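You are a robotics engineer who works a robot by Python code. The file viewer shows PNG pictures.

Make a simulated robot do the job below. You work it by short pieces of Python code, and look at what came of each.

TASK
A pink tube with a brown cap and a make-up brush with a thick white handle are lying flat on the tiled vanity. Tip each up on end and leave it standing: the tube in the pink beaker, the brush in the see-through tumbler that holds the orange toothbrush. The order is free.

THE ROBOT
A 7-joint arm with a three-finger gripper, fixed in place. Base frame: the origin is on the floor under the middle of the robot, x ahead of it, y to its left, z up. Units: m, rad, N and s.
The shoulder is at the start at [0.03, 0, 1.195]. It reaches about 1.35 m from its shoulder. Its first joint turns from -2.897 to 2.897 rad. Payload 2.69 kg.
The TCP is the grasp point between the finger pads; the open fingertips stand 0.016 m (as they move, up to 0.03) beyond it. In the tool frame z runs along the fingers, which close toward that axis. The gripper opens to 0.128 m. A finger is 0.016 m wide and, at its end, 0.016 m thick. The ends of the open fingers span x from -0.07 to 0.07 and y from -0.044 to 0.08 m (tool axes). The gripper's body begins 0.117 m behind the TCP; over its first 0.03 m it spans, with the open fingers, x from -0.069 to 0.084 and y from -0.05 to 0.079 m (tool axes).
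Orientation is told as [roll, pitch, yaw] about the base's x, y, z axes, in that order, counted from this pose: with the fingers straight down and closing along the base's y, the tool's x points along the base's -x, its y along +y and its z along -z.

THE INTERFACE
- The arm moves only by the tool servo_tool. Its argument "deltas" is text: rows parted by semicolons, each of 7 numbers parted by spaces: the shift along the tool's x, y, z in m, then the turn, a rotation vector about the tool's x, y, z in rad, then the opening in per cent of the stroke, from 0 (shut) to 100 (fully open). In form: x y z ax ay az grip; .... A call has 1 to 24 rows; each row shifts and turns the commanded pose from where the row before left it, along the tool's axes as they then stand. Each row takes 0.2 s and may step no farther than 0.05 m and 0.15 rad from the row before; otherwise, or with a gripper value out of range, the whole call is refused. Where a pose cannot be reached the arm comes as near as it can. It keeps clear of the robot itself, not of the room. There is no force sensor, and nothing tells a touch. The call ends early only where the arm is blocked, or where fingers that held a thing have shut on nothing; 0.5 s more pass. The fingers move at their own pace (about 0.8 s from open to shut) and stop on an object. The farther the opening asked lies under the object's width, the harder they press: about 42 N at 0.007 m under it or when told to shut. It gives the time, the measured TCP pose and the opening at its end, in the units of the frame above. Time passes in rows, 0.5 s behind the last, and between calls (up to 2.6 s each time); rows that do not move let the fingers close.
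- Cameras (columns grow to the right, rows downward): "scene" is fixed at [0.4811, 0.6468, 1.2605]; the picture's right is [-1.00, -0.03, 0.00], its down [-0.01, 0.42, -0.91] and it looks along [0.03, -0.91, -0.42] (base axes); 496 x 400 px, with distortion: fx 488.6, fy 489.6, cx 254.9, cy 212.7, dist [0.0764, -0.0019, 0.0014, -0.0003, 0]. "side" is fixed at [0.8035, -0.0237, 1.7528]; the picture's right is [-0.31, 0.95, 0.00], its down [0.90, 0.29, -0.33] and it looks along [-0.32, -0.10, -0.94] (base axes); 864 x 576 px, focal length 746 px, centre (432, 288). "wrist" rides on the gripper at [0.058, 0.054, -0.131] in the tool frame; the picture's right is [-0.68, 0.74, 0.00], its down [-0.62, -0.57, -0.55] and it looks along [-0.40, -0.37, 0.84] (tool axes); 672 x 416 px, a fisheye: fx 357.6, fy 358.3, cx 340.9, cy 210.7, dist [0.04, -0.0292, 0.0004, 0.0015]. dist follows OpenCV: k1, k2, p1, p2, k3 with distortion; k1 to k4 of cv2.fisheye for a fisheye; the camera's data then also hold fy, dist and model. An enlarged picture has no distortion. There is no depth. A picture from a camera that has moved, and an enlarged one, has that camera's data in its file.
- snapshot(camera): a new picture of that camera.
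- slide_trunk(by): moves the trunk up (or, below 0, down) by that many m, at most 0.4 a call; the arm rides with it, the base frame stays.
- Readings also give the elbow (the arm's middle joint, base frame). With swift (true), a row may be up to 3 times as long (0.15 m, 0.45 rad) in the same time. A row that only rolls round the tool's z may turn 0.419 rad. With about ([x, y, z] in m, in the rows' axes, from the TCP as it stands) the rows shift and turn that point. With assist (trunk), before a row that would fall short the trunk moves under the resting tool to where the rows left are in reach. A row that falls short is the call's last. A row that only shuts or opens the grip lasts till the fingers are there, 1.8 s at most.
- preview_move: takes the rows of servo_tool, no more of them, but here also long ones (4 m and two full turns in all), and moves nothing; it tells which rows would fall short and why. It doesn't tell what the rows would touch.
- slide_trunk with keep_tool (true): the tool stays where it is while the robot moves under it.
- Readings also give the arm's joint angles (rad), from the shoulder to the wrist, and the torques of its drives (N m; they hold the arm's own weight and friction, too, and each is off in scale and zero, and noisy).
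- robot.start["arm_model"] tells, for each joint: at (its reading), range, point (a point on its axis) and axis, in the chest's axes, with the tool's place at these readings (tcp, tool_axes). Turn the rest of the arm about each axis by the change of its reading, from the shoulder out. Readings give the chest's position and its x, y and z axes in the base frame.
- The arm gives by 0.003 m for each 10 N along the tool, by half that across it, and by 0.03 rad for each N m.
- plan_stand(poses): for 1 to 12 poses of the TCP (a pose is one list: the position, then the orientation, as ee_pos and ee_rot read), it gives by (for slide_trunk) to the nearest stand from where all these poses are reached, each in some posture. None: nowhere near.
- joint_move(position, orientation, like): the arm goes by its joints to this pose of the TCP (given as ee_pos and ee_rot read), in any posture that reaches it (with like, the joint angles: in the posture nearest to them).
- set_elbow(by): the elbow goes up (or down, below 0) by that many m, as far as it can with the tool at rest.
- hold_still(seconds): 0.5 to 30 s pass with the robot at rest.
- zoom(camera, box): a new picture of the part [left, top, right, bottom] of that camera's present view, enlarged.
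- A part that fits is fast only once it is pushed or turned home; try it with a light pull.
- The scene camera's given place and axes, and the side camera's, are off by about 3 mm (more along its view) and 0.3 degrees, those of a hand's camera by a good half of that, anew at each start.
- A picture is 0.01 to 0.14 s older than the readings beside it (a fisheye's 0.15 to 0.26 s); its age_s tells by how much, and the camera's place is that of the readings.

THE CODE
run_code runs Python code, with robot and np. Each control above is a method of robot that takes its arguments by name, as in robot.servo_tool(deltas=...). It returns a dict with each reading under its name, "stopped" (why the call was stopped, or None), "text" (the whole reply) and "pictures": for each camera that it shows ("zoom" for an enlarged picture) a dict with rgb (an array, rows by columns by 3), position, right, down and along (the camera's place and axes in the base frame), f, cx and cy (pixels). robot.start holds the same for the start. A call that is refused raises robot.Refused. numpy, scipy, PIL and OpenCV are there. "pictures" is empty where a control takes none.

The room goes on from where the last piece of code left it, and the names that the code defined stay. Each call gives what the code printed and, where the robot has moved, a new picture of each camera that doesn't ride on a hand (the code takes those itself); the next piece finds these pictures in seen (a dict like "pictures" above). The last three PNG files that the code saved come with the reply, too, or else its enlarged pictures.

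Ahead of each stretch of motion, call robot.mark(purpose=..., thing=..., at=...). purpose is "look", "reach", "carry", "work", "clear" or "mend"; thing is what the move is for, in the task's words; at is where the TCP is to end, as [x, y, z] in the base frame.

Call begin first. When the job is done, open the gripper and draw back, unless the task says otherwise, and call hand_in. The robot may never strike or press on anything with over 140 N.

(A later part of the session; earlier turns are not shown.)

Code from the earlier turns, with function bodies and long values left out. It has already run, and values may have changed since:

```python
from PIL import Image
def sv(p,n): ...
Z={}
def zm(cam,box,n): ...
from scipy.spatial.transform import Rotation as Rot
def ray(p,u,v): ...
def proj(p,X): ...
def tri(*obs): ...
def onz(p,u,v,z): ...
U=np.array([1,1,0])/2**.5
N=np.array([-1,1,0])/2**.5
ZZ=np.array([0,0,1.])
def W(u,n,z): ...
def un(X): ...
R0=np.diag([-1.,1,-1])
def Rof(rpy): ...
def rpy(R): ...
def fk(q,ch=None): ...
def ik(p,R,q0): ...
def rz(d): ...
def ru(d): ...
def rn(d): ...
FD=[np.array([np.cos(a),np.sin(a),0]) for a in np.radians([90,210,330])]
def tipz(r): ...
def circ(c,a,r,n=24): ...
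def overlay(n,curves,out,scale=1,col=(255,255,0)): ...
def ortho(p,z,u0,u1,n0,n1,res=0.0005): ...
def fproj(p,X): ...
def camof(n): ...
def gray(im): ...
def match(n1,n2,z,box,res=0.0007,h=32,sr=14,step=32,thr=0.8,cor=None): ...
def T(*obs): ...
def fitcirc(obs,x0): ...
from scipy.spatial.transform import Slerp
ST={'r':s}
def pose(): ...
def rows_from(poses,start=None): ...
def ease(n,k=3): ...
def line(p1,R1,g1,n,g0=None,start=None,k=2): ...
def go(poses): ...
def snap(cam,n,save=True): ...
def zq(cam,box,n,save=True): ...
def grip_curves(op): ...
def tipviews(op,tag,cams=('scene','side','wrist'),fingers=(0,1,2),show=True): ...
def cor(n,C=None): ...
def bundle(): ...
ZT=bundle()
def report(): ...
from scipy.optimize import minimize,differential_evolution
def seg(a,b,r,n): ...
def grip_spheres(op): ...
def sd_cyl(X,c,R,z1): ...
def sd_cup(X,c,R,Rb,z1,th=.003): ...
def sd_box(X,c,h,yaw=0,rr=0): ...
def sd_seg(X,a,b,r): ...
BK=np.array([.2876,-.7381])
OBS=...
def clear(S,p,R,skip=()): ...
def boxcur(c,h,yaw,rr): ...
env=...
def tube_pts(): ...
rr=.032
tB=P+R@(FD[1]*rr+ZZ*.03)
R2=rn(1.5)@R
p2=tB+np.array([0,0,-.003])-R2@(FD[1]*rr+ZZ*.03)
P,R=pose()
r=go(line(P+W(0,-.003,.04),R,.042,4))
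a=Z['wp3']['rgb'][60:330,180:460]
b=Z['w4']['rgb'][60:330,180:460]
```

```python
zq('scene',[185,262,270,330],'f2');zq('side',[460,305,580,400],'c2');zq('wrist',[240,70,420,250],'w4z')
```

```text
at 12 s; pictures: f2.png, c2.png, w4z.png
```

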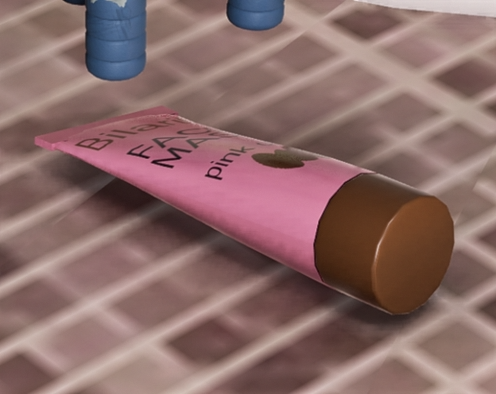

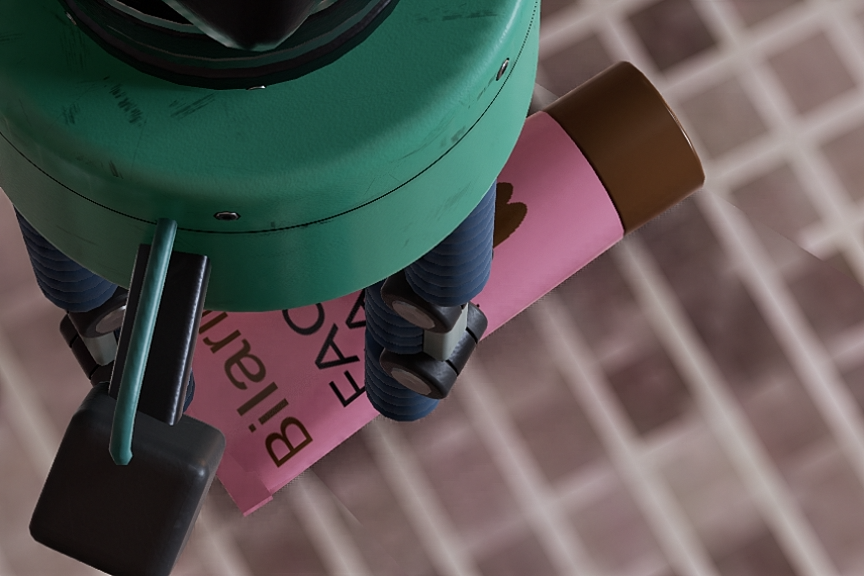

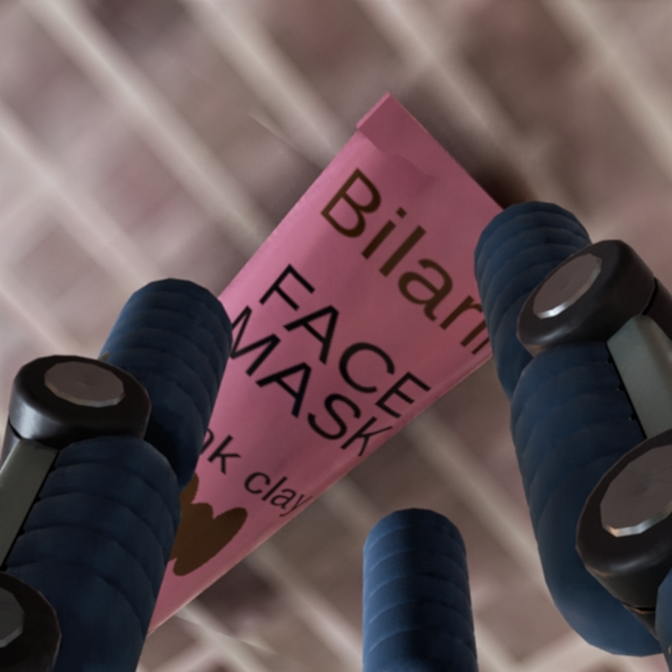

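```python
c2=T(('f2',35,139),('c2',246,515),('w4z',388,92));ce_=T(('f2',414,254),('c2',665,122));c1=un(onz(cor('f2'),163,106,.8145));print(c2,ce_,c1)
print('crimp inner corner',T(('f2',52,143),('c2',272,497),('w4z',359,129)))
CR=W(*(c2[0]+c1)/2)-[0,0,.0005];CE=W(*ce_[0]);ax=(CE-CR)/np.linalg.norm(CE-CR);LT=np.linalg.norm(CE-CR)
wd=W(*(c2[0]-c1));print(np.linalg.norm(wd),wd@ax);wd-=ax*(wd@ax);wd/=np.linalg.norm(wd);nm=np.cross(wd,ax)
print(un(CR),un(ax),LT,un(nm))
def tube_pts():
    o=[];t=np.linspace(0,2*np.pi,21)
    for d in np.linspace(0,LT,16):
        f=min(d/.1,1);a=.024+(.0168-.024)*f;b=.001+.0158*f
        o.append(CR+ax*d+np.outer(a*np.cos(t),wd)+np.outer(b*np.sin(t),nm))
    return np.array(o)
overlay(cor('f2'),tube_pts(),'o1.png',2);overlay(cor('c2'),tube_pts(),'o2.png',1.2)
yaw_t=np.degrees(np.arctan2(-un(ax)[0],un(ax)[1]));print(yaw_t)
for sgn,yw in((1,-105),(-1,-165)):
    Rg=rn(-1.5)@rz(yw+yaw_t)@R0;d=.058;hw=.024-.0072*d/.1;rg=(2*hw+.016)/1.5
    pg=CR+ax*d+sgn*rz(yaw_t)@U*(rg-.008-hw);pg[2]=ZT+.031
    TP=tube_pts().reshape(-1,3);TS=np.c_[(TP-pg)@Rg,np.zeros(len(TP))];GS=grip_spheres(2*(rg-.008)+.012);ce=Rg.T@(CE-pg)
    for drop in(.06,.066,.072):
        def mk(x):
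            R=rz(x[2])@rn(x[4])@ru(-95.5+x[3])@rz(-yaw_t)@Rg;return W(BK[0]+x[0],BK[1]+x[1],ZT+.007+drop)-R@ce,R
        def f(x):
            p,R=mk(x);return -min(min(clear(GS,p,R,('shelf','basket','bottles','mist')).values()),clear(TS,p,R,[k for k in OBS if k!='beaker'])['beaker']+.001)
        o=differential_evolution(f,[(-.012,.012),(-.012,.012),(0,35),(0,8),(-4,4)],seed=0,maxiter=25,popsize=10,polish=False)
        print(yw,drop,o.x,round(-o.fun,4),{k:round(v,3) for k,v in clear(GS,*mk(o.x)).items() if v<.03})
```

```text
(array([ 0.4099, -0.436 ,  0.8246]), [0.0, 0.0005, 0.0005]) (array([ 0.3777, -0.3169,  0.8319]), [0.0001, 0.0001]) [ 0.3633 -0.4374  0.8145]
crimp inner corner (array([ 0.4089, -0.4294,  0.826 ]), [0.0001, 0.0008, 0.0008])
0.0476454866445257 -0.0009593254782765084
[ 0.3866 -0.4367  0.8191] [-0.0738  0.9916  0.106 ] 0.12082333871346514 [-0.2078 -0.1193  0.9709]
4.253579905401722
-105 0.06 [-0.0104 -0.0095 11.6805  7.9861 -3.9963] -0.0029 {'beaker': -0.003, 'tumbler': 0.015, 'wall': 0.018, 'mirror': 0.02, 'soap': 0.01}
-105 0.066 [-0.0104 -0.0104 12.6448  7.9788 -3.9558] 0.0031 {'beaker': 0.003, 'tumbler': 0.016, 'wall': 0.016, 'mirror': 0.017, 'soap': 0.011}
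-105 0.072 [-0.008  -0.0085 11.8061  7.9683 -3.9969] 0.0069 {'beaker': 0.007, 'tumbler': 0.012, 'wall': 0.019, 'mirror': 0.017, 'soap': 0.016}
-165 0.06 [-0.012  -0.0118 15.3985  0.8013 -3.5988] -0.0005 {'beaker': -0.001, 'tumbler': 0.019, 'wall': 0.02, 'mirror': 0.018, 'plug': 0.024, 'sink': 0.015, 'soap': 0.009, 'pump': 0.002}
-165 0.066 [-0.012   0.0107  1.3532  2.0706  3.9774] 0.0017 {'beaker': 0.002, 'tumbler': 0.008, 'sink': 0.03}
-165 0.072 [-0.0114  0.0075  1.356   7.8441  3.929 ] 0.0067 {'beaker': 0.007, 'tumbler': 0.015, 'mirror': 0.026}
at 12 s; pictures: o1.png, o2.png
```

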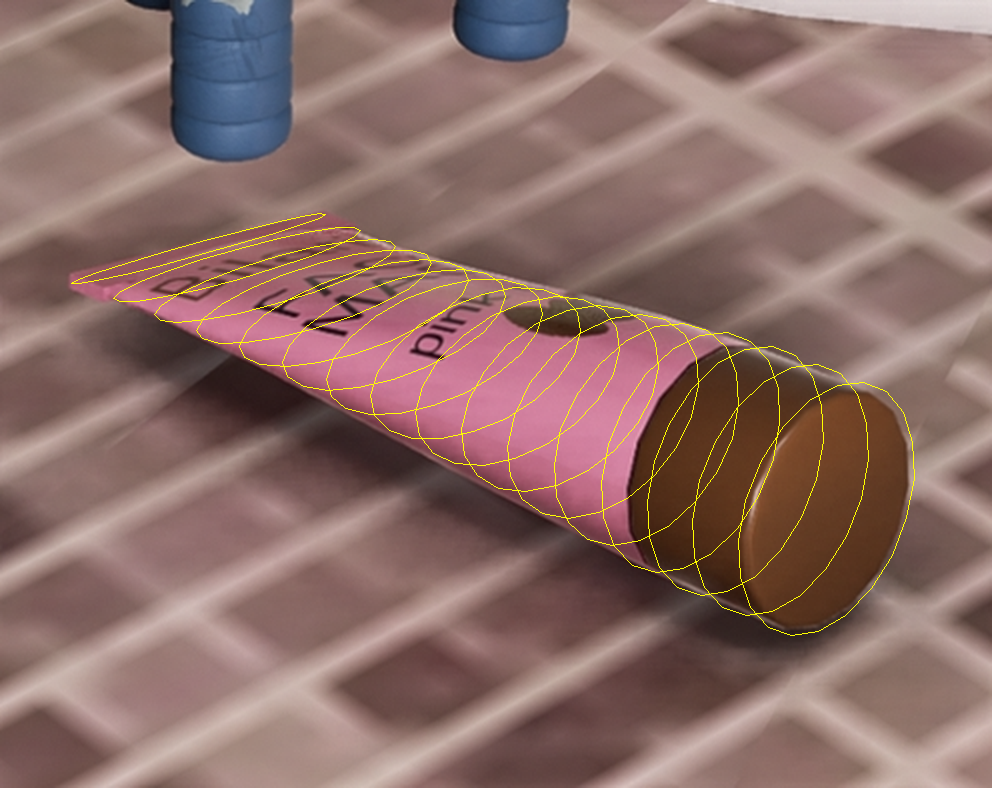

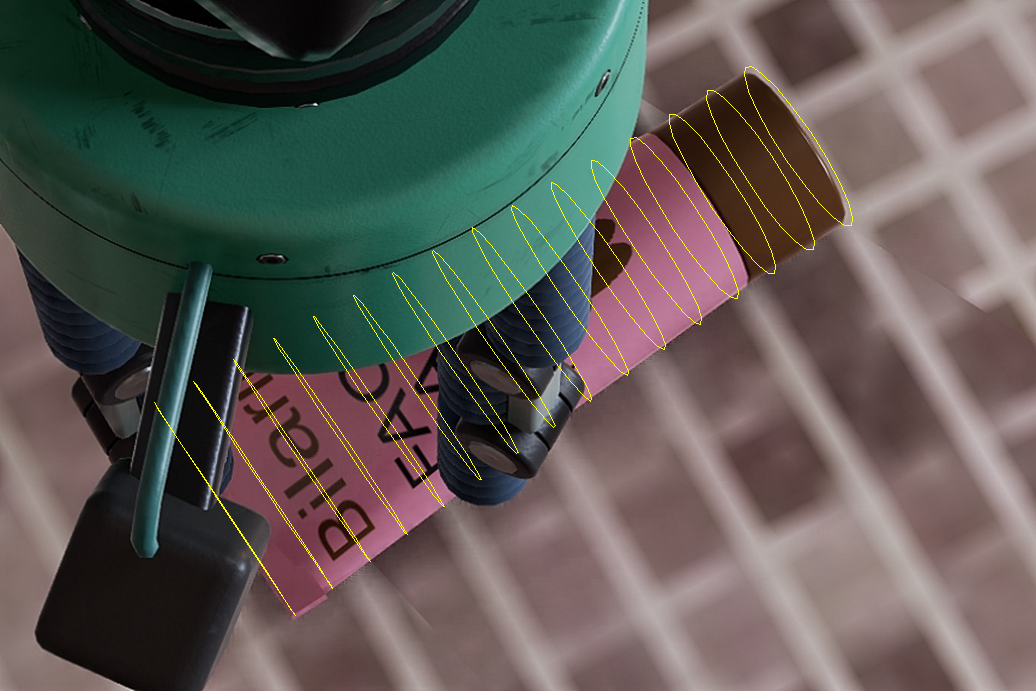

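```python
Rg=rn(-2.5)@rz(-105+yaw_t+2)@R0;d=.055;hw=.0243-.0072*d/.1;rg=(2*hw+.016)/1.5
pc_=CR+ax*d+rz(yaw_t)@U*(rg-.008-hw);pg=pc_-Rg[:,2]*.02
tB=pg+Rg@(FD[1]*rg+ZZ*tipz(rg));pg[2]+=ZT+.0008-tB[2]
print(un(pg),2*(rg-.008),[un(pg+Rg@(f*rg+ZZ*tipz(rg))) for f in FD],{k:round(v,3) for k,v in clear(grip_spheres(.08),pg,Rg).items() if v<.06})
robot.mark(purpose='mend',thing='pink tube with a brown cap',at=pg.tolist())
P,R=pose();sl=Slerp([0,1],Rot.from_matrix([R,Rg]));ps=[]
for f,h in[(.12,0),(.34,0),(.56,.05),(.78,.2),(.94,.45),(1,.72),(1,.92),(1,1)]:
    p=P+(pg-P)*f;p[2]=P[2]+(pg[2]-P[2])*h;ps.append((p,sl(f).as_matrix(),.078))
r=go(ps)
tipviews(r['opening'],'p5',cams=('scene','wrist'));sv(Z['wp5'],'w5.png')
```

```text
[ 0.3911 -0.3815  0.8455] 0.05957333333333334 [array([ 0.4147, -0.412 ,  0.8167]), array([ 0.3549, -0.3856,  0.8141]), array([ 0.4076, -0.3469,  0.8164])] {'sink': 0.059, 'basket': 0.034}
time: 13.5
ee_pos: [0.5465, 0.0061, 0.8456]
ee_rot: [0.023, 0.033, -1.725]
opening: 0.0774
joint angles: [0.007, 0.159, 0.798, 1.841, 0.093, 0.318, 1.63]
joint torques: [-0.81, -29.98, -18.11, -9.81, -0.17, 0.2, -0.2]
elbow: [0.3271, -0.001, 1.5892]
joints allow a turn about the tool's z of: [1.396, -4.538]
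trunk travel left (down, up): [-0.142, 0.208]
chest position: [-0.0014, -0.0001, 1.1942]
chest axes: [[1.0, 0.0003, 0.0], [-0.0003, 1.0, 0.0001], [0.0, -0.0001, 1.0]]
un [ 0.3907 -0.3821  0.8456] err [-0.0004 -0.0006  0.0001] [-0.0017  0.0031 -0.0019]
at 14 s; pictures: scene, side, tv_scene.png, tv_wrist.png, w5.png
```

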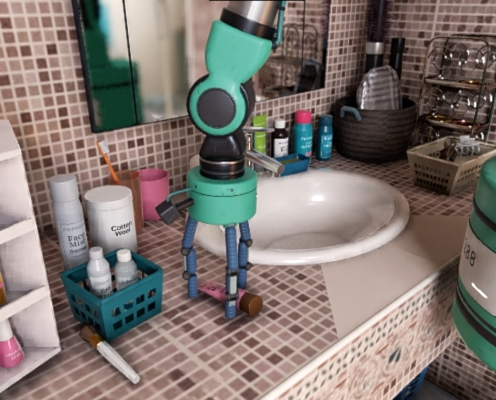

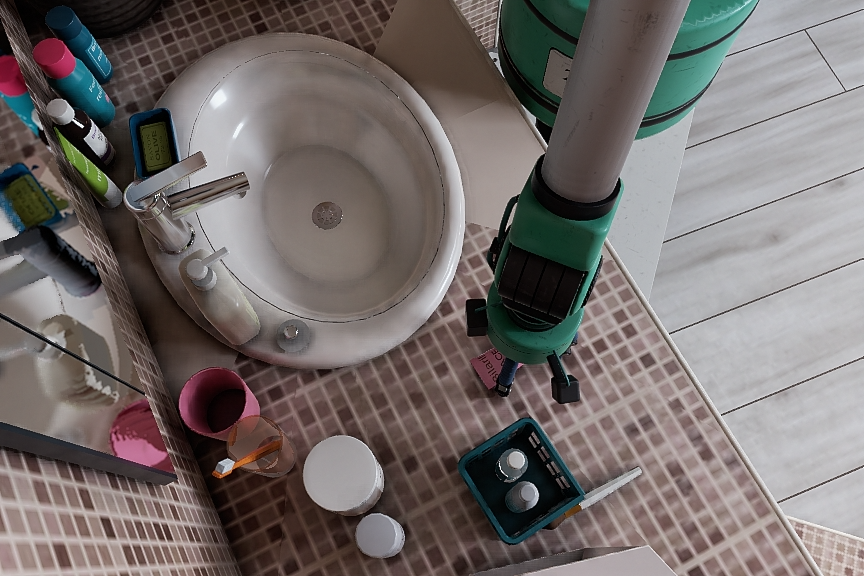

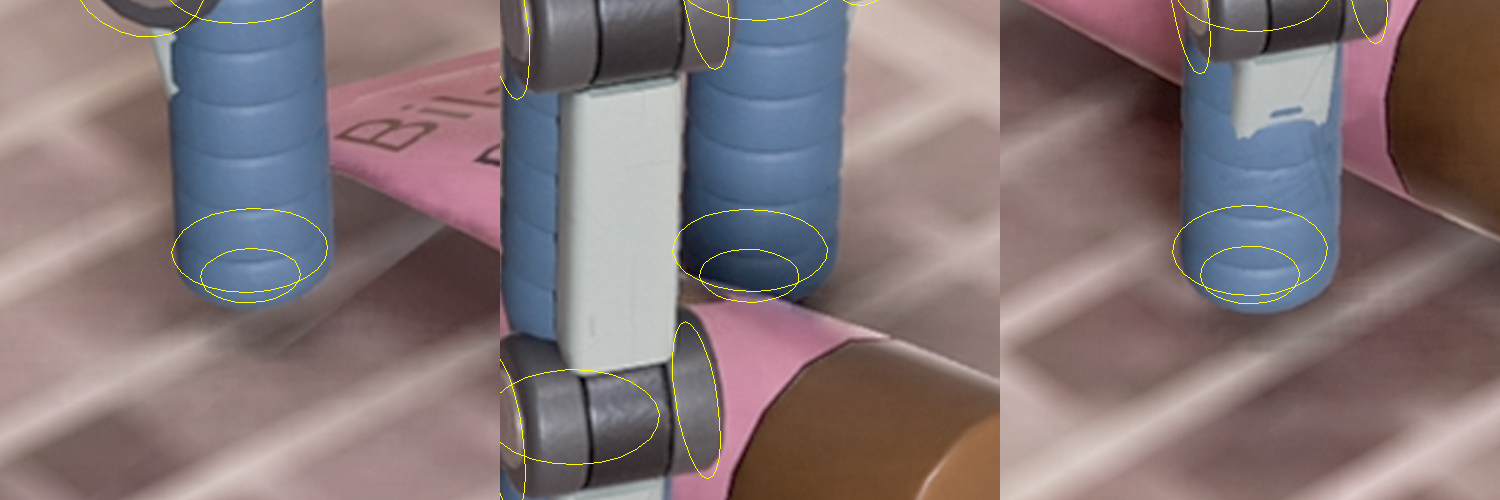

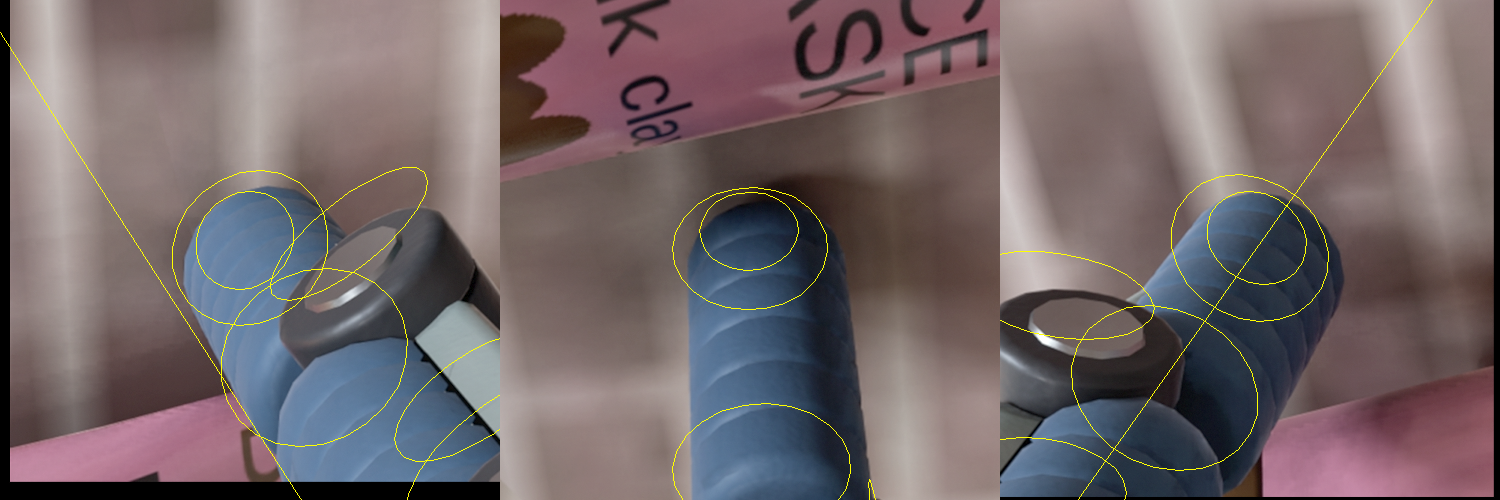

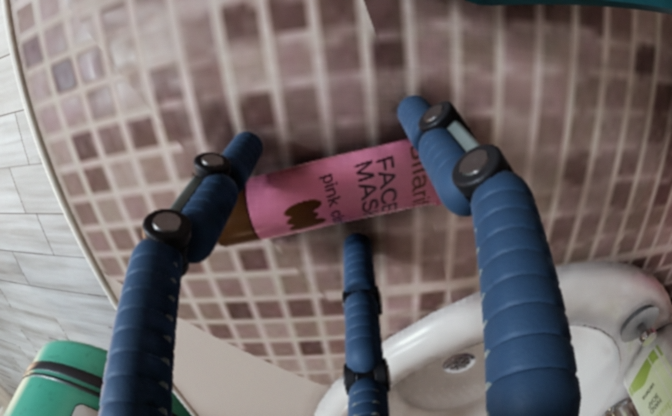

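```python
P,R=pose();p2=P+[0,0,-.001]
r=go([(p2,R,.070),(p2,R,.063),(p2,R,.052),(p2,R,.052)])
snap('wrist','w6',False);Pg,Rgr=pose()
if r['opening']>.054:
    robot.mark(purpose='carry',thing='pink tube with a brown cap',at=W(.285,-.72,.955).tolist())
    r=go(line(Pg+W(0,-.003,.04),Rgr,.052,4))
snap('wrist','w7',False);zq('scene',[165,205,285,325],'s7z')
a=Z['w6']['rgb'][60:330,190:470];b=Z['w7']['rgb'][60:330,190:470]
Image.fromarray(np.hstack([a,b])).resize((1400,675),Image.LANCZOS).save('cmp.png')
```

```text
time: 15.1
ee_pos: [0.5462, 0.0065, 0.8457]
ee_rot: [0.028, 0.03, -1.725]
opening: 0.0545
joint angles: [0.003, 0.157, 0.798, 1.845, 0.082, 0.311, 1.644]
joint torques: [-1.91, -27.66, -17.74, -8.34, 0.1, 0.07, -0.26]
elbow: [0.3251, -0.001, 1.5886]
joints allow a turn about the tool's z of: [1.396, -4.538]
trunk travel left (down, up): [-0.142, 0.208]
chest position: [-0.0014, -0.0001, 1.1942]
chest axes: [[1.0, 0.0003, 0.0], [-0.0003, 1.0, 0.0001], [0.0, -0.0001, 1.0]]
un [ 0.3908 -0.3816  0.8457] err [0.0001 0.0005 0.0011] [-0.0037 -0.0045 -0.0002]
time: 16.3
ee_pos: [0.5471, 0.0015, 0.8847]
ee_rot: [0.029, 0.037, -1.724]
opening: 0.0545
joint angles: [0.012, 0.101, 0.761, 1.873, 0.089, 0.374, 1.628]
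joint torques: [-1.12, -27.61, -18.22, -10.31, -0.23, 0.34, -0.11]
elbow: [0.2948, 0.0001, 1.614]
joints allow a turn about the tool's z of: [1.396, -4.538]
trunk travel left (down, up): [-0.142, 0.208]
chest position: [-0.0014, 0.0, 1.1942]
chest axes: [[1.0, 0.0003, 0.0], [-0.0003, 1.0, 0.0], [0.0, 0.0, 1.0]]
un [ 0.3879 -0.3858  0.8847] err [-0.0029 -0.0012 -0.001 ] [ 0.0068 -0.0021  0.001 ]
at 16 s; pictures: scene, side, s7z.png, cmp.png
```

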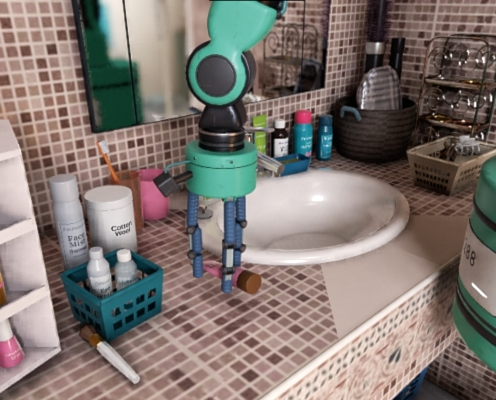

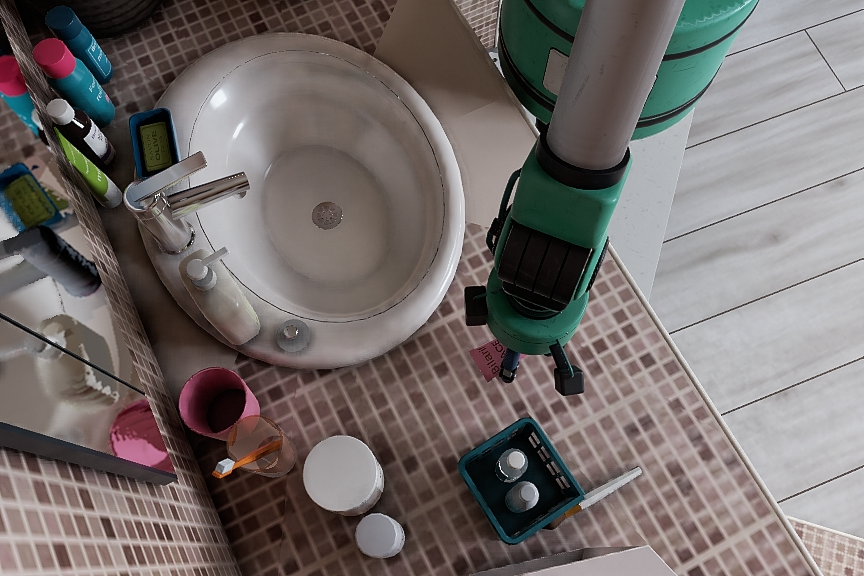

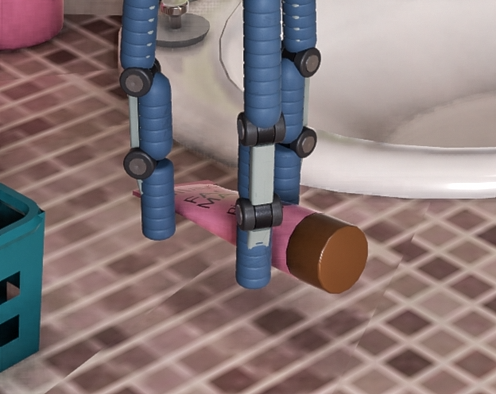

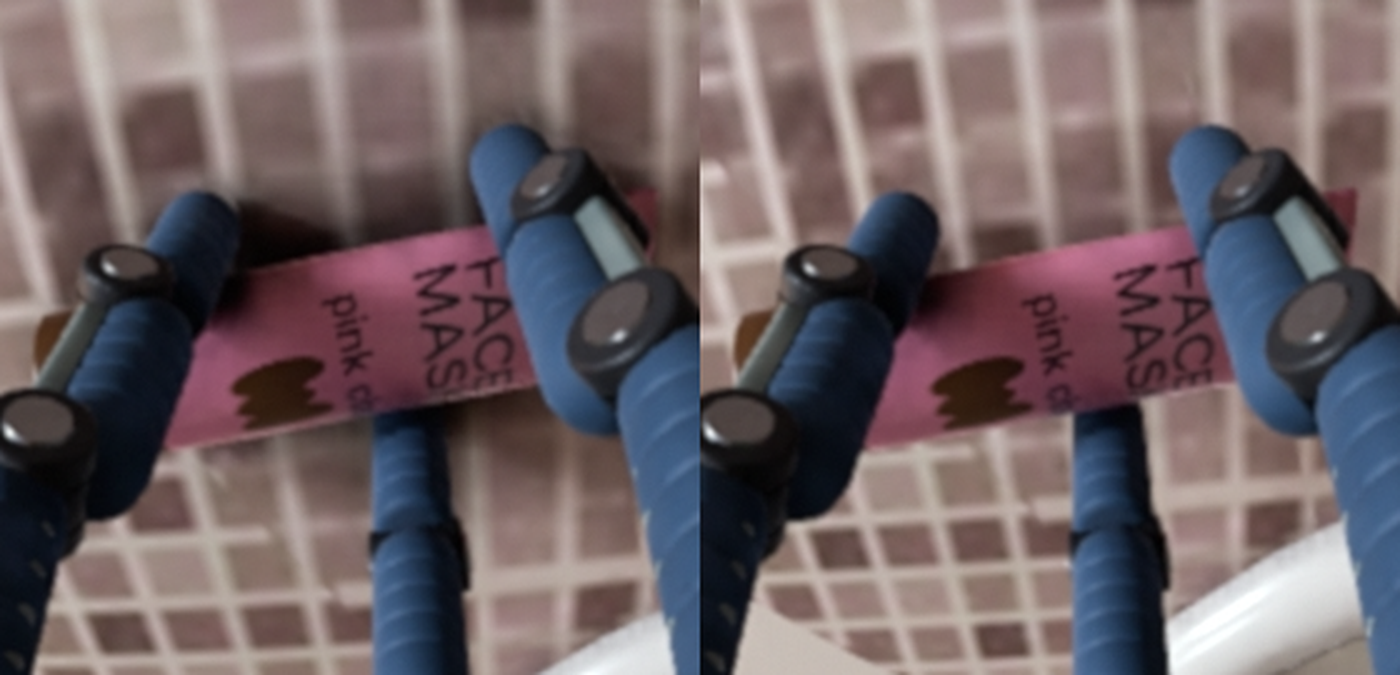

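```python
zq('scene',[185,240,270,308],'f3');zq('side',[455,320,551,400],'c3');zq('wrist',[190,70,470,300],'w7z')
P,R=pose()
TP=(tube_pts()-Pg)@Rgr
cs=[c@R.T+P for c in TP[[0,4,8,12,15]]]
overlay(cor('f3'),cs,'o1.png',2);overlay(cor('c3'),cs,'o2.png',1);overlay(cor('w7z'),cs,'o3.png',1.3)
```

```text
at 16 s; pictures: o1.png, o2.png, o3.png
```

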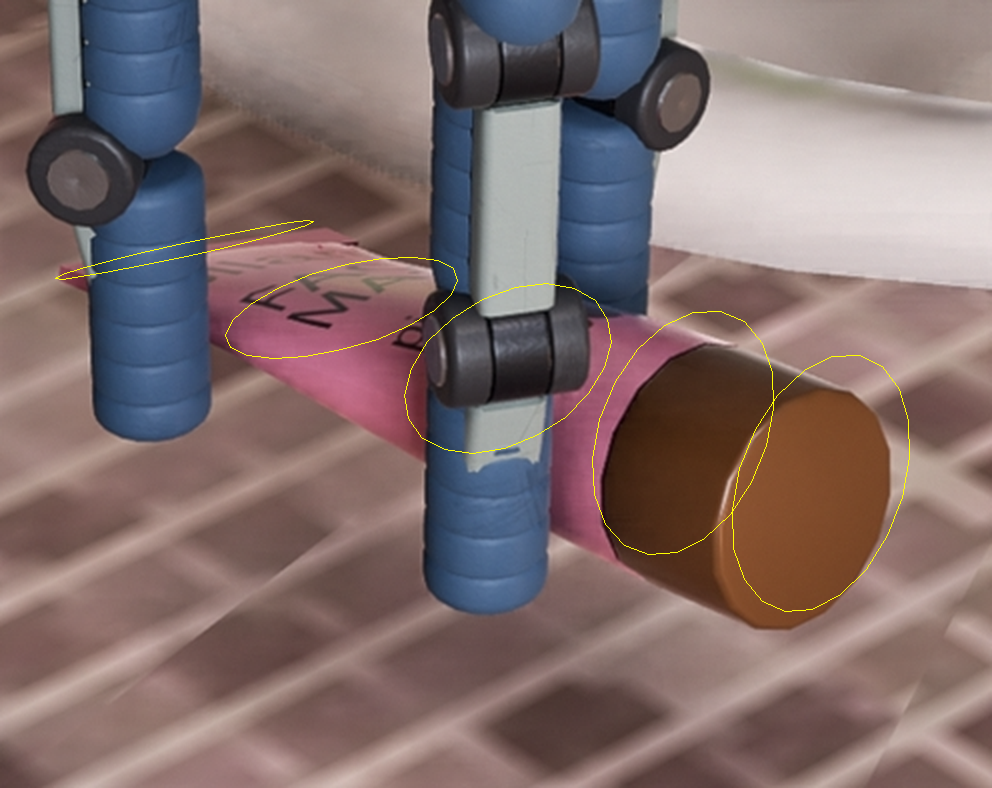

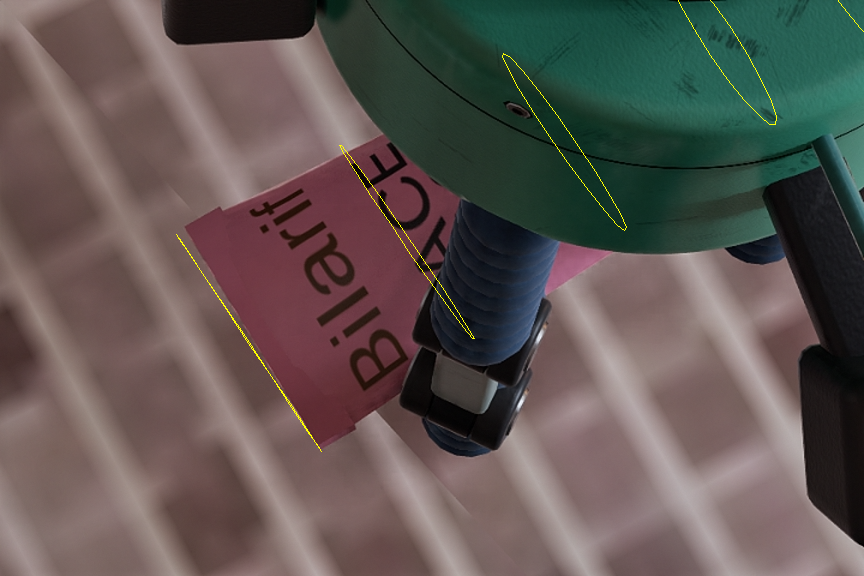

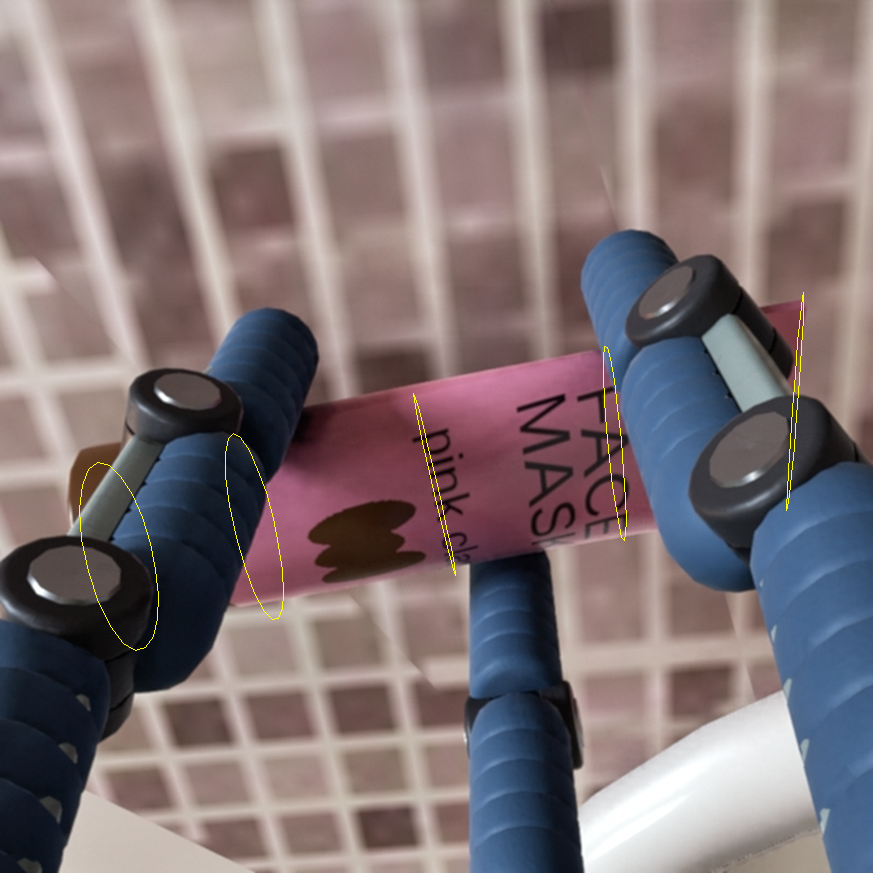

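```python
P,R=pose()
cez=(R@(Rgr.T@(CE-Pg))+P)[2]
CE=onz(cor('f3'),804/2,510/2,cez);CR=R@(Rgr.T@(CR-Pg))+P+W(-.001,0,0)
ax=(CE-CR)/np.linalg.norm(CE-CR);LT=np.linalg.norm(CE-CR);wd-=ax*(wd@ax);wd/=np.linalg.norm(wd);nm=np.cross(wd,ax)
TP=(tube_pts()-P)@R;TS=np.c_[TP.reshape(-1,3),np.zeros(16*21)];ce=R.T@(CE-P);axt=R.T@ax;print(un(ax),LT,ce,axt)
def Rstand(axt,psi,pitch=0,roll=0):
    # thing's down-axis -> -z ; tool z -> -n ; then pitch down, roll, yaw
    e1=axt;e2=ZZ-e1*(ZZ@e1);e2/=np.linalg.norm(e2);A=np.c_[e1,e2,np.cross(e1,e2)]
    B=np.c_[-ZZ,-N,np.cross(ZZ,N)]
    return rz(psi)@rn(roll)@ru(pitch)@B@A.T
def grip_spheres(op):
    r=op/2+0.008;tz=tipz(r);S=[]
    for d in FD:
        t=np.cross(ZZ,d)
        S.append(seg(d*r+ZZ*(tz-.007),d*r+ZZ*(tz-.08),.008,16))
        S.append(np.c_[circ(d*r+ZZ*(tz-.003),ZZ,.005,6),np.full(7,.003)])
        S.append(seg(d*(r+.006)+ZZ*(tz-.081),d*.04+ZZ*-.117,.009,8))
        for b in (0.039,0.081):
            for sg in(-1,1): S.append(np.c_[circ(d*(r+0.008)+ZZ*(tz-b)+sg*t*0.006,t,0.004,6),np.full(7,.003)])
    for z in(-.122,-.145,-.17): S.append(np.c_[circ(ZZ*z,ZZ,.046,40),np.full(41,.005)])
    S.append([[.063,.059,-.139,.02],[-.047,.047,-.135,.023],[-.047,.047,-.155,.023],[0,0,-.21,.035],[0,0,-.28,.062]])
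    return np.vstack(S)
GS=grip_spheres(.0545+.012)
for drop in(.06,.065,.07):
    def mk(x):
        R=Rstand(axt,*x[2:]);return W(BK[0]+x[0],BK[1]+x[1],ZT+.007+drop)-R@ce,R
    def f(x):
        p,R=mk(x);return -min(min(clear(GS,p,R,('shelf','basket','bottles','mist')).values()),clear(TS,p,R,[k for k in OBS if k!='beaker'])['beaker']-.002)
    o=differential_evolution(f,[(-.010,.010),(-.008,.012),(5,30),(0,10),(-6,6)],seed=0,maxiter=25,popsize=10,polish=False)
    print(drop,o.x,round(-o.fun,4),{k:round(v,3) for k,v in clear(GS,*mk(o.x)).items() if v<.04})
def swing(p1,R1,q1g,n,lift=0.0,k=3):
    P,R=pose();q0,_=ik(P,R,ST['r']['joint angles']);q1,e=ik(p1,R1,q1g);print('q0',q0,'q1',q1,e);out=[]
    for f in ease(n,k):
        _,Rf,_=fk(q0+(q1-q0)*f);p=P+(p1-P)*f;p[2]=P[2]+(p1[2]-P[2])*(1-(1-f)**2)+lift*np.sin(np.pi*f);out.append((p,Rot.from_matrix(Rf).as_matrix()))
    out[-1]=(p1,R1);return out
Rp=Rstand(axt,17,8,-3);pp=W(BK[0]-.004,BK[1]+.002,.9042+.022)-Rp@ce;print(un(pp))
path=swing(pp,Rp,[.38,0,.9,1.9,.1,-1.2,2.5],17,.01)
G0=grip_spheres(.0545)
for p,R in path:
    a=clear(G0,p,R);b=clear(TS,p,R);print(un(p),min(a,key=a.get),round(min(a.values()),3),min(b,key=b.get),round(min(b.values()),3))
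ps=[(p,R,.052) for p,R in path]
print(robot.preview_move(deltas=rows_from(ps))['text'])
```

```text
[-0.0174  0.9942  0.1065] 0.12345134967109289 [ 0.0337 -0.0593  0.0132] [ 0.577  -0.8095 -0.1088]
0.06 [-0.0051 -0.0077  7.6557  9.9497 -5.9809] 0.0035 {'beaker': 0.004, 'tumbler': 0.017, 'wall': 0.022, 'mirror': 0.017, 'soap': 0.019}
0.065 [-0.0059 -0.0043  9.1153  9.9111 -5.9949] 0.0064 {'beaker': 0.006, 'tumbler': 0.017, 'wall': 0.025, 'mirror': 0.018, 'soap': 0.02, 'pump': 0.039}
0.07 [-0.0015 -0.0048 21.0417  9.9773 -5.9941] 0.0096 {'beaker': 0.01, 'tumbler': 0.018, 'wall': 0.016, 'mirror': 0.022, 'soap': 0.018, 'pump': 0.021}
[ 0.2835 -0.7245  0.9947]
q0 [0.0146 0.1013 0.7611 1.8728 0.0896 0.3742 1.627 ] q1 [ 0.3923  0.2788  0.9863  1.7266  0.0964 -1.3907  0.9896] 1.4640664568328547e-05
[ 0.3861 -0.3918  0.8892] basket 0.049 basket 0.065
[ 0.3823 -0.4039  0.8978] basket 0.055 basket 0.068
[ 0.3767 -0.4221  0.9103] basket 0.061 sink 0.07
[ 0.3693 -0.4463  0.9258] sink 0.065 sink 0.078
[ 0.3618 -0.4705  0.9399] sink 0.07 cotton 0.08
[ 0.3544 -0.4947  0.9525] cotton 0.075 cotton 0.068
[ 0.3469 -0.5188  0.9636] cotton 0.064 cotton 0.067
[ 0.3395 -0.543   0.973 ] cotton 0.062 cotton 0.071
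[ 0.332  -0.5672  0.9809] cotton 0.065 cotton 0.07
[ 0.3246 -0.5914  0.9871] cotton 0.055 cotton 0.065
[ 0.3171 -0.6156  0.9918] cotton 0.051 cotton 0.062
[ 0.3096 -0.6398  0.9949] tumbler 0.045 tumbler 0.044
[ 0.3022 -0.664   0.9965] tumbler 0.031 tumbler 0.028
[ 0.2947 -0.6882  0.9967] tumbler 0.028 beaker 0.018
[ 0.2891 -0.7063  0.996 ] tumbler 0.03 tumbler 0.023
[ 0.2854 -0.7184  0.9952] mirror 0.021 mirror 0.019
[ 0.2835 -0.7245  0.9947] mirror 0.015 mirror 0.015
every row is in reach
at 16 s; pictures: scene, side
```

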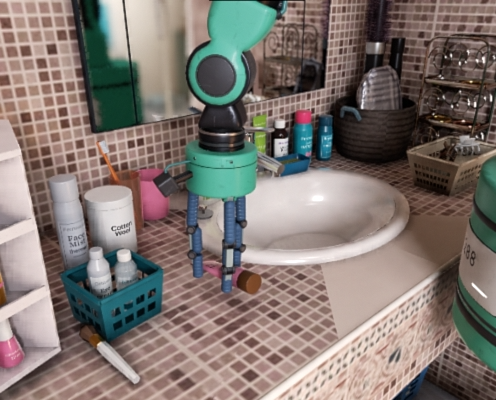

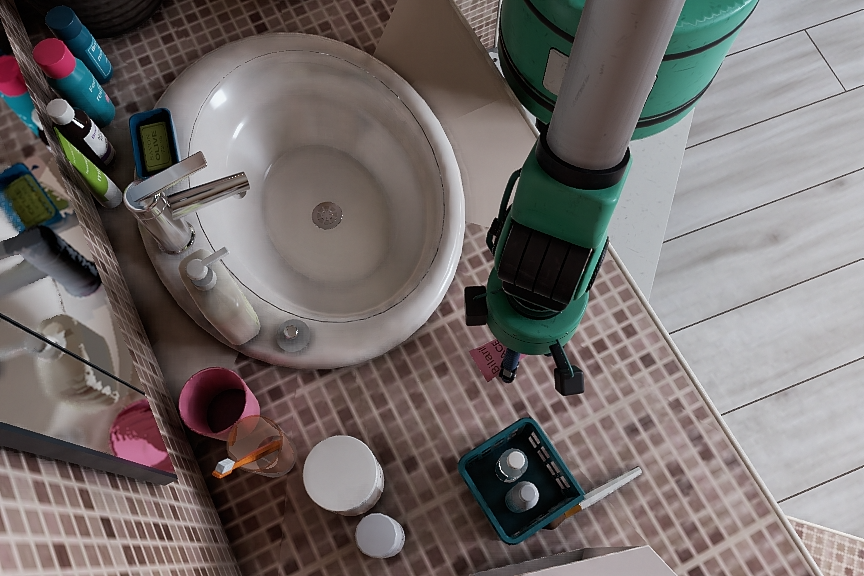

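```python
Rp=Rstand(axt,15,7,-4);pp=W(BK[0]-.005,BK[1]+.010,.9042+.024)-Rp@ce
path=swing(pp,Rp,[.38,0.27,.98,1.7,.1,-1.3,1.0],17,.018)
robot.mark(purpose='carry',thing='pink tube with a brown cap',at=(pp+W(0,-.012,-.042)).tolist())
r=go([(p,R,.052) for p,R in path])
P,R=pose();cs=[c@R.T+P for c in TP[[0,8,15]]]+[c@R.T+P for c in grip_curves(.0545)]+env[-5:]
snap('wrist','w8',False);zq('scene',[95,85,255,225],'s8',False);zq('side',[120,310,330,490],'t8',False)
overlay(cor('s8'),cs,'o1.png',2);overlay(cor('t8'),cs,'o2.png',1.3);overlay(cor('w8'),cs[:3]+env[-5:],'o3.png',1.7)
```

```text
q0 [0.0146 0.1013 0.7611 1.8728 0.0896 0.3742 1.627 ] q1 [ 0.3677  0.2576  1.0216  1.7179  0.1569 -1.4147  0.9989] 1.5902588304998375e-06
time: 20.4
ee_pos: [0.706, -0.3052, 0.9957]
ee_rot: [1.551, -0.556, -2.082]
opening: 0.0545
joint angles: [0.365, 0.173, 1.141, 1.642, 0.159, -1.368, 0.988]
joint torques: [-1.25, -33.01, -17.89, -8.21, -0.25, -1.69, -0.08]
elbow: [0.3331, -0.1177, 1.4896]
joints allow a turn about the tool's z of: [1.92, -4.014]
trunk travel left (down, up): [-0.142, 0.208]
chest position: [-0.0009, -0.0002, 1.1942]
chest axes: [[1.0, 0.0003, -0.0005], [-0.0003, 1.0, 0.0002], [0.0005, -0.0002, 1.0]]
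un [ 0.2834 -0.715   0.9957] err [ 0.0019  0.0006 -0.0008] [-0.004   0.0065  0.0011]
at 20 s; pictures: scene, side, o1.png, o2.png, o3.png
```

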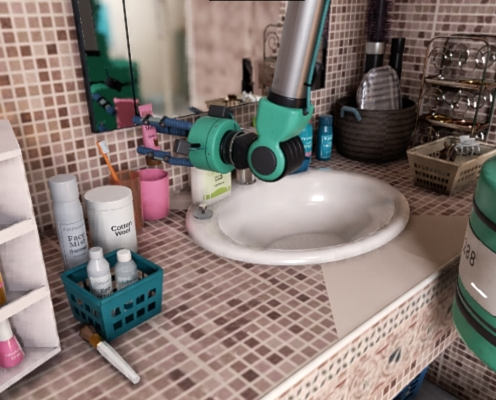

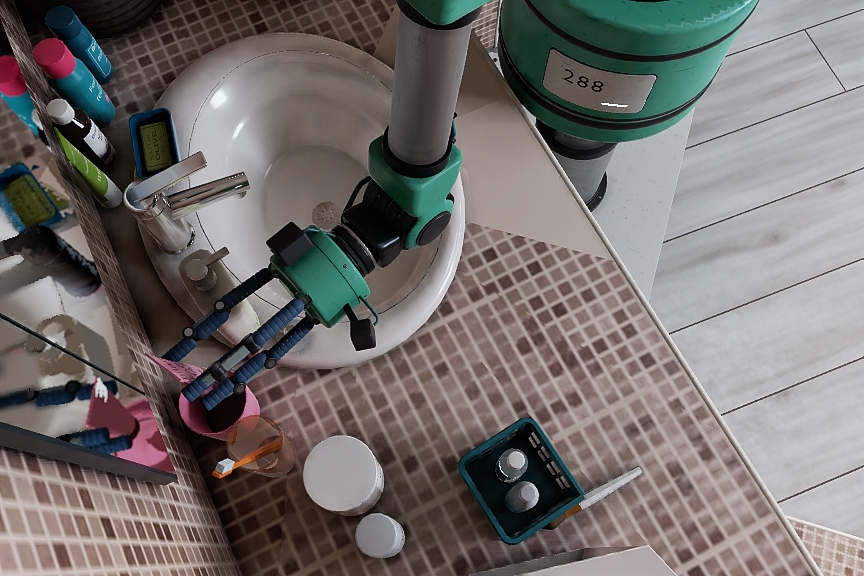

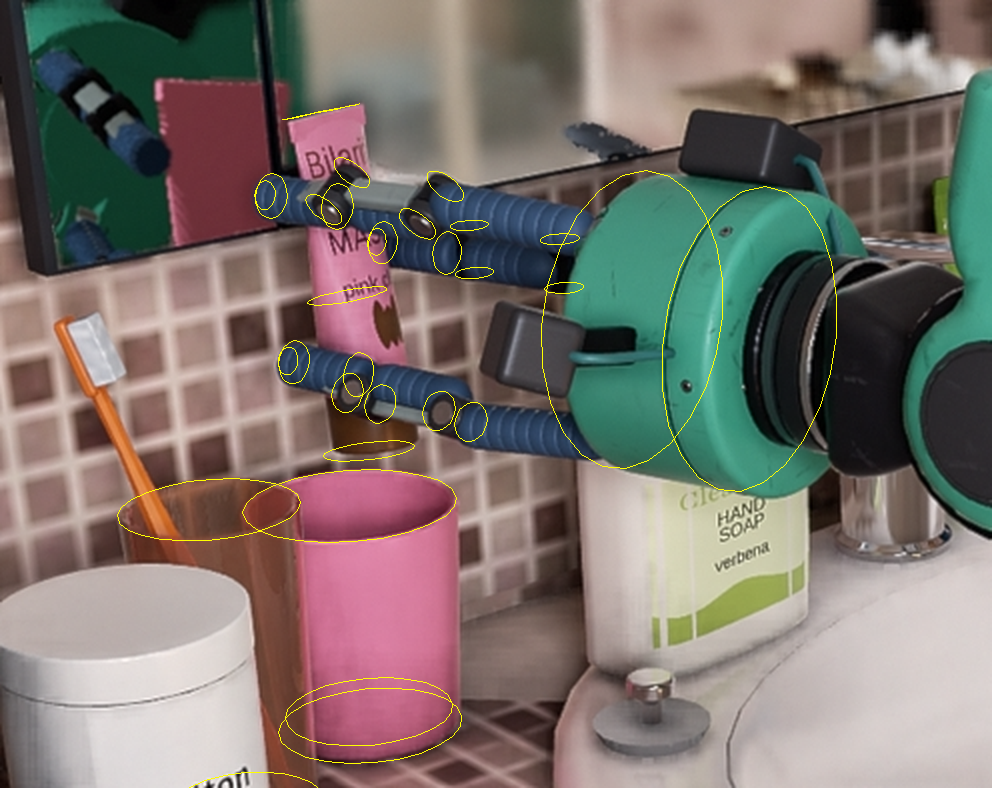

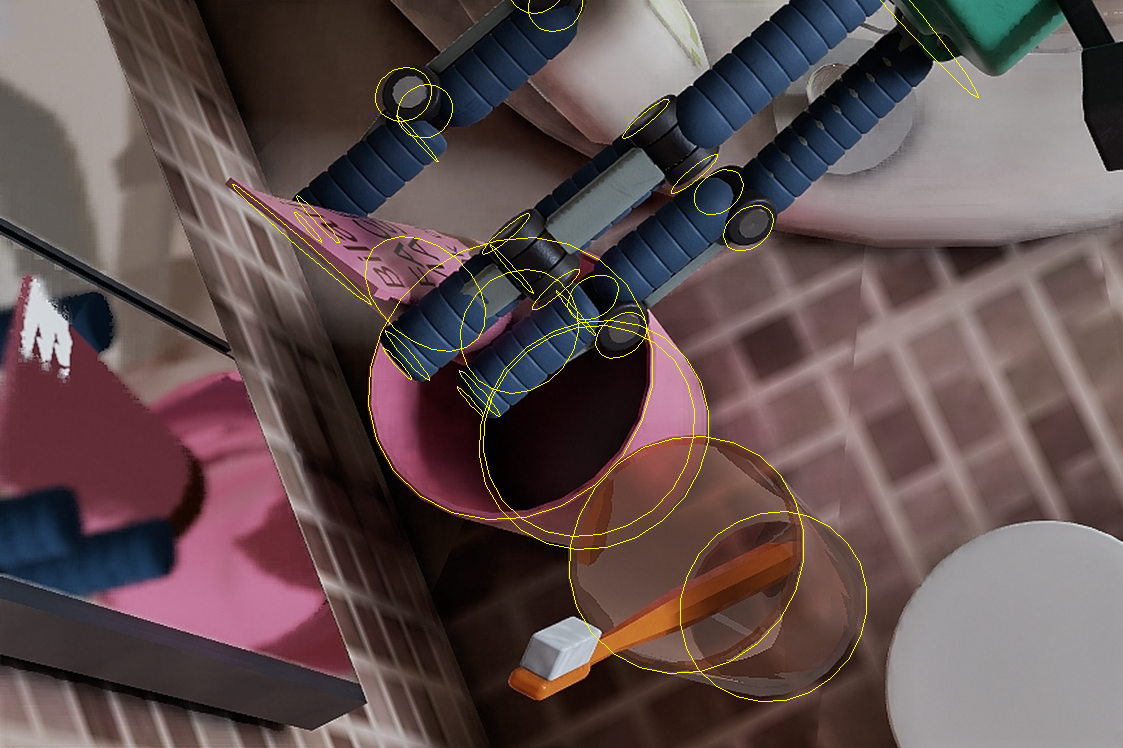

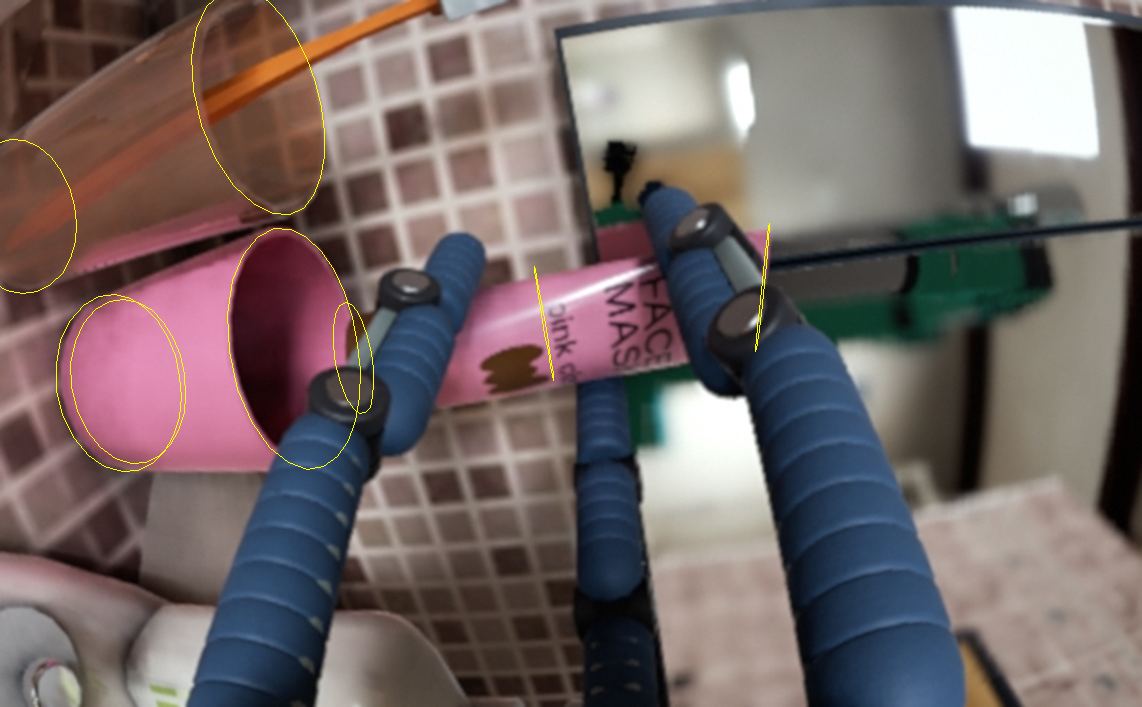

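```python
zq('wrist',[0,0,300,200],'w8z',False)
Rq=Rstand(axt,11,9,-5.5);pq=W(BK[0]-.0055,BK[1]-.004,ZT+.007+.064)-Rq@ce
print(un(pq),{k:round(v,4) for k,v in clear(grip_spheres(.069),pq,Rq).items() if v<.04},clear(TS,pq,Rq)['beaker'])
robot.mark(purpose='carry',thing='pink tube with a brown cap',at=pq.tolist())
r=go(line(pq,Rq,.052,6))
P,R=pose();print({k:round(v,4) for k,v in clear(grip_spheres(.069),P,R).items() if v<.04})
cs=[c@R.T+P for c in TP[[0,8,15]]]+[c@R.T+P for c in grip_curves(.0545)]+env[-5:]
snap('wrist','w9',False);zq('scene',[105,110,215,220],'s9',False);zq('side',[120,310,330,490],'t9',False)
overlay(cor('s9'),cs,'o1.png',2);overlay(cor('t9'),env[-5:],'o2.png',1.3);overlay(cor('w9'),cs[:3]+env[-5:],'o3.png',1.7)
```

```text
[ 0.2805 -0.7323  0.953 ] {'beaker': 0.0033, 'tumbler': 0.0167, 'wall': 0.0247, 'mirror': 0.0214, 'soap': 0.0169, 'pump': 0.0373} 0.009182773220711486
time: 21.8
ee_pos: [0.7184, -0.3179, 0.955]
ee_rot: [1.519, -0.517, -2.133]
opening: 0.0545
joint angles: [0.346, 0.264, 1.145, 1.559, 0.25, -1.356, 1.011]
joint torques: [-0.94, -32.51, -19.08, -8.66, -0.23, -1.92, -0.19]
elbow: [0.3589, -0.1206, 1.4615]
joints allow a turn about the tool's z of: [1.92, -4.014]
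trunk travel left (down, up): [-0.142, 0.208]
chest position: [-0.0015, 0.0001, 1.1942]
chest axes: [[1.0, 0.0003, 0.0001], [-0.0003, 1.0, -0.0001], [-0.0001, 0.0001, 1.0]]
un [ 0.2832 -0.7328  0.955 ] err [ 0.0027 -0.0005  0.002 ] [ 0.003  -0.0054  0.0007]
{'beaker': 0.0045, 'tumbler': 0.0139, 'wall': 0.0242, 'mirror': 0.0206, 'soap': 0.0199, 'pump': 0.0399}
at 22 s; pictures: scene, side, o1.png, o2.png, o3.png
```

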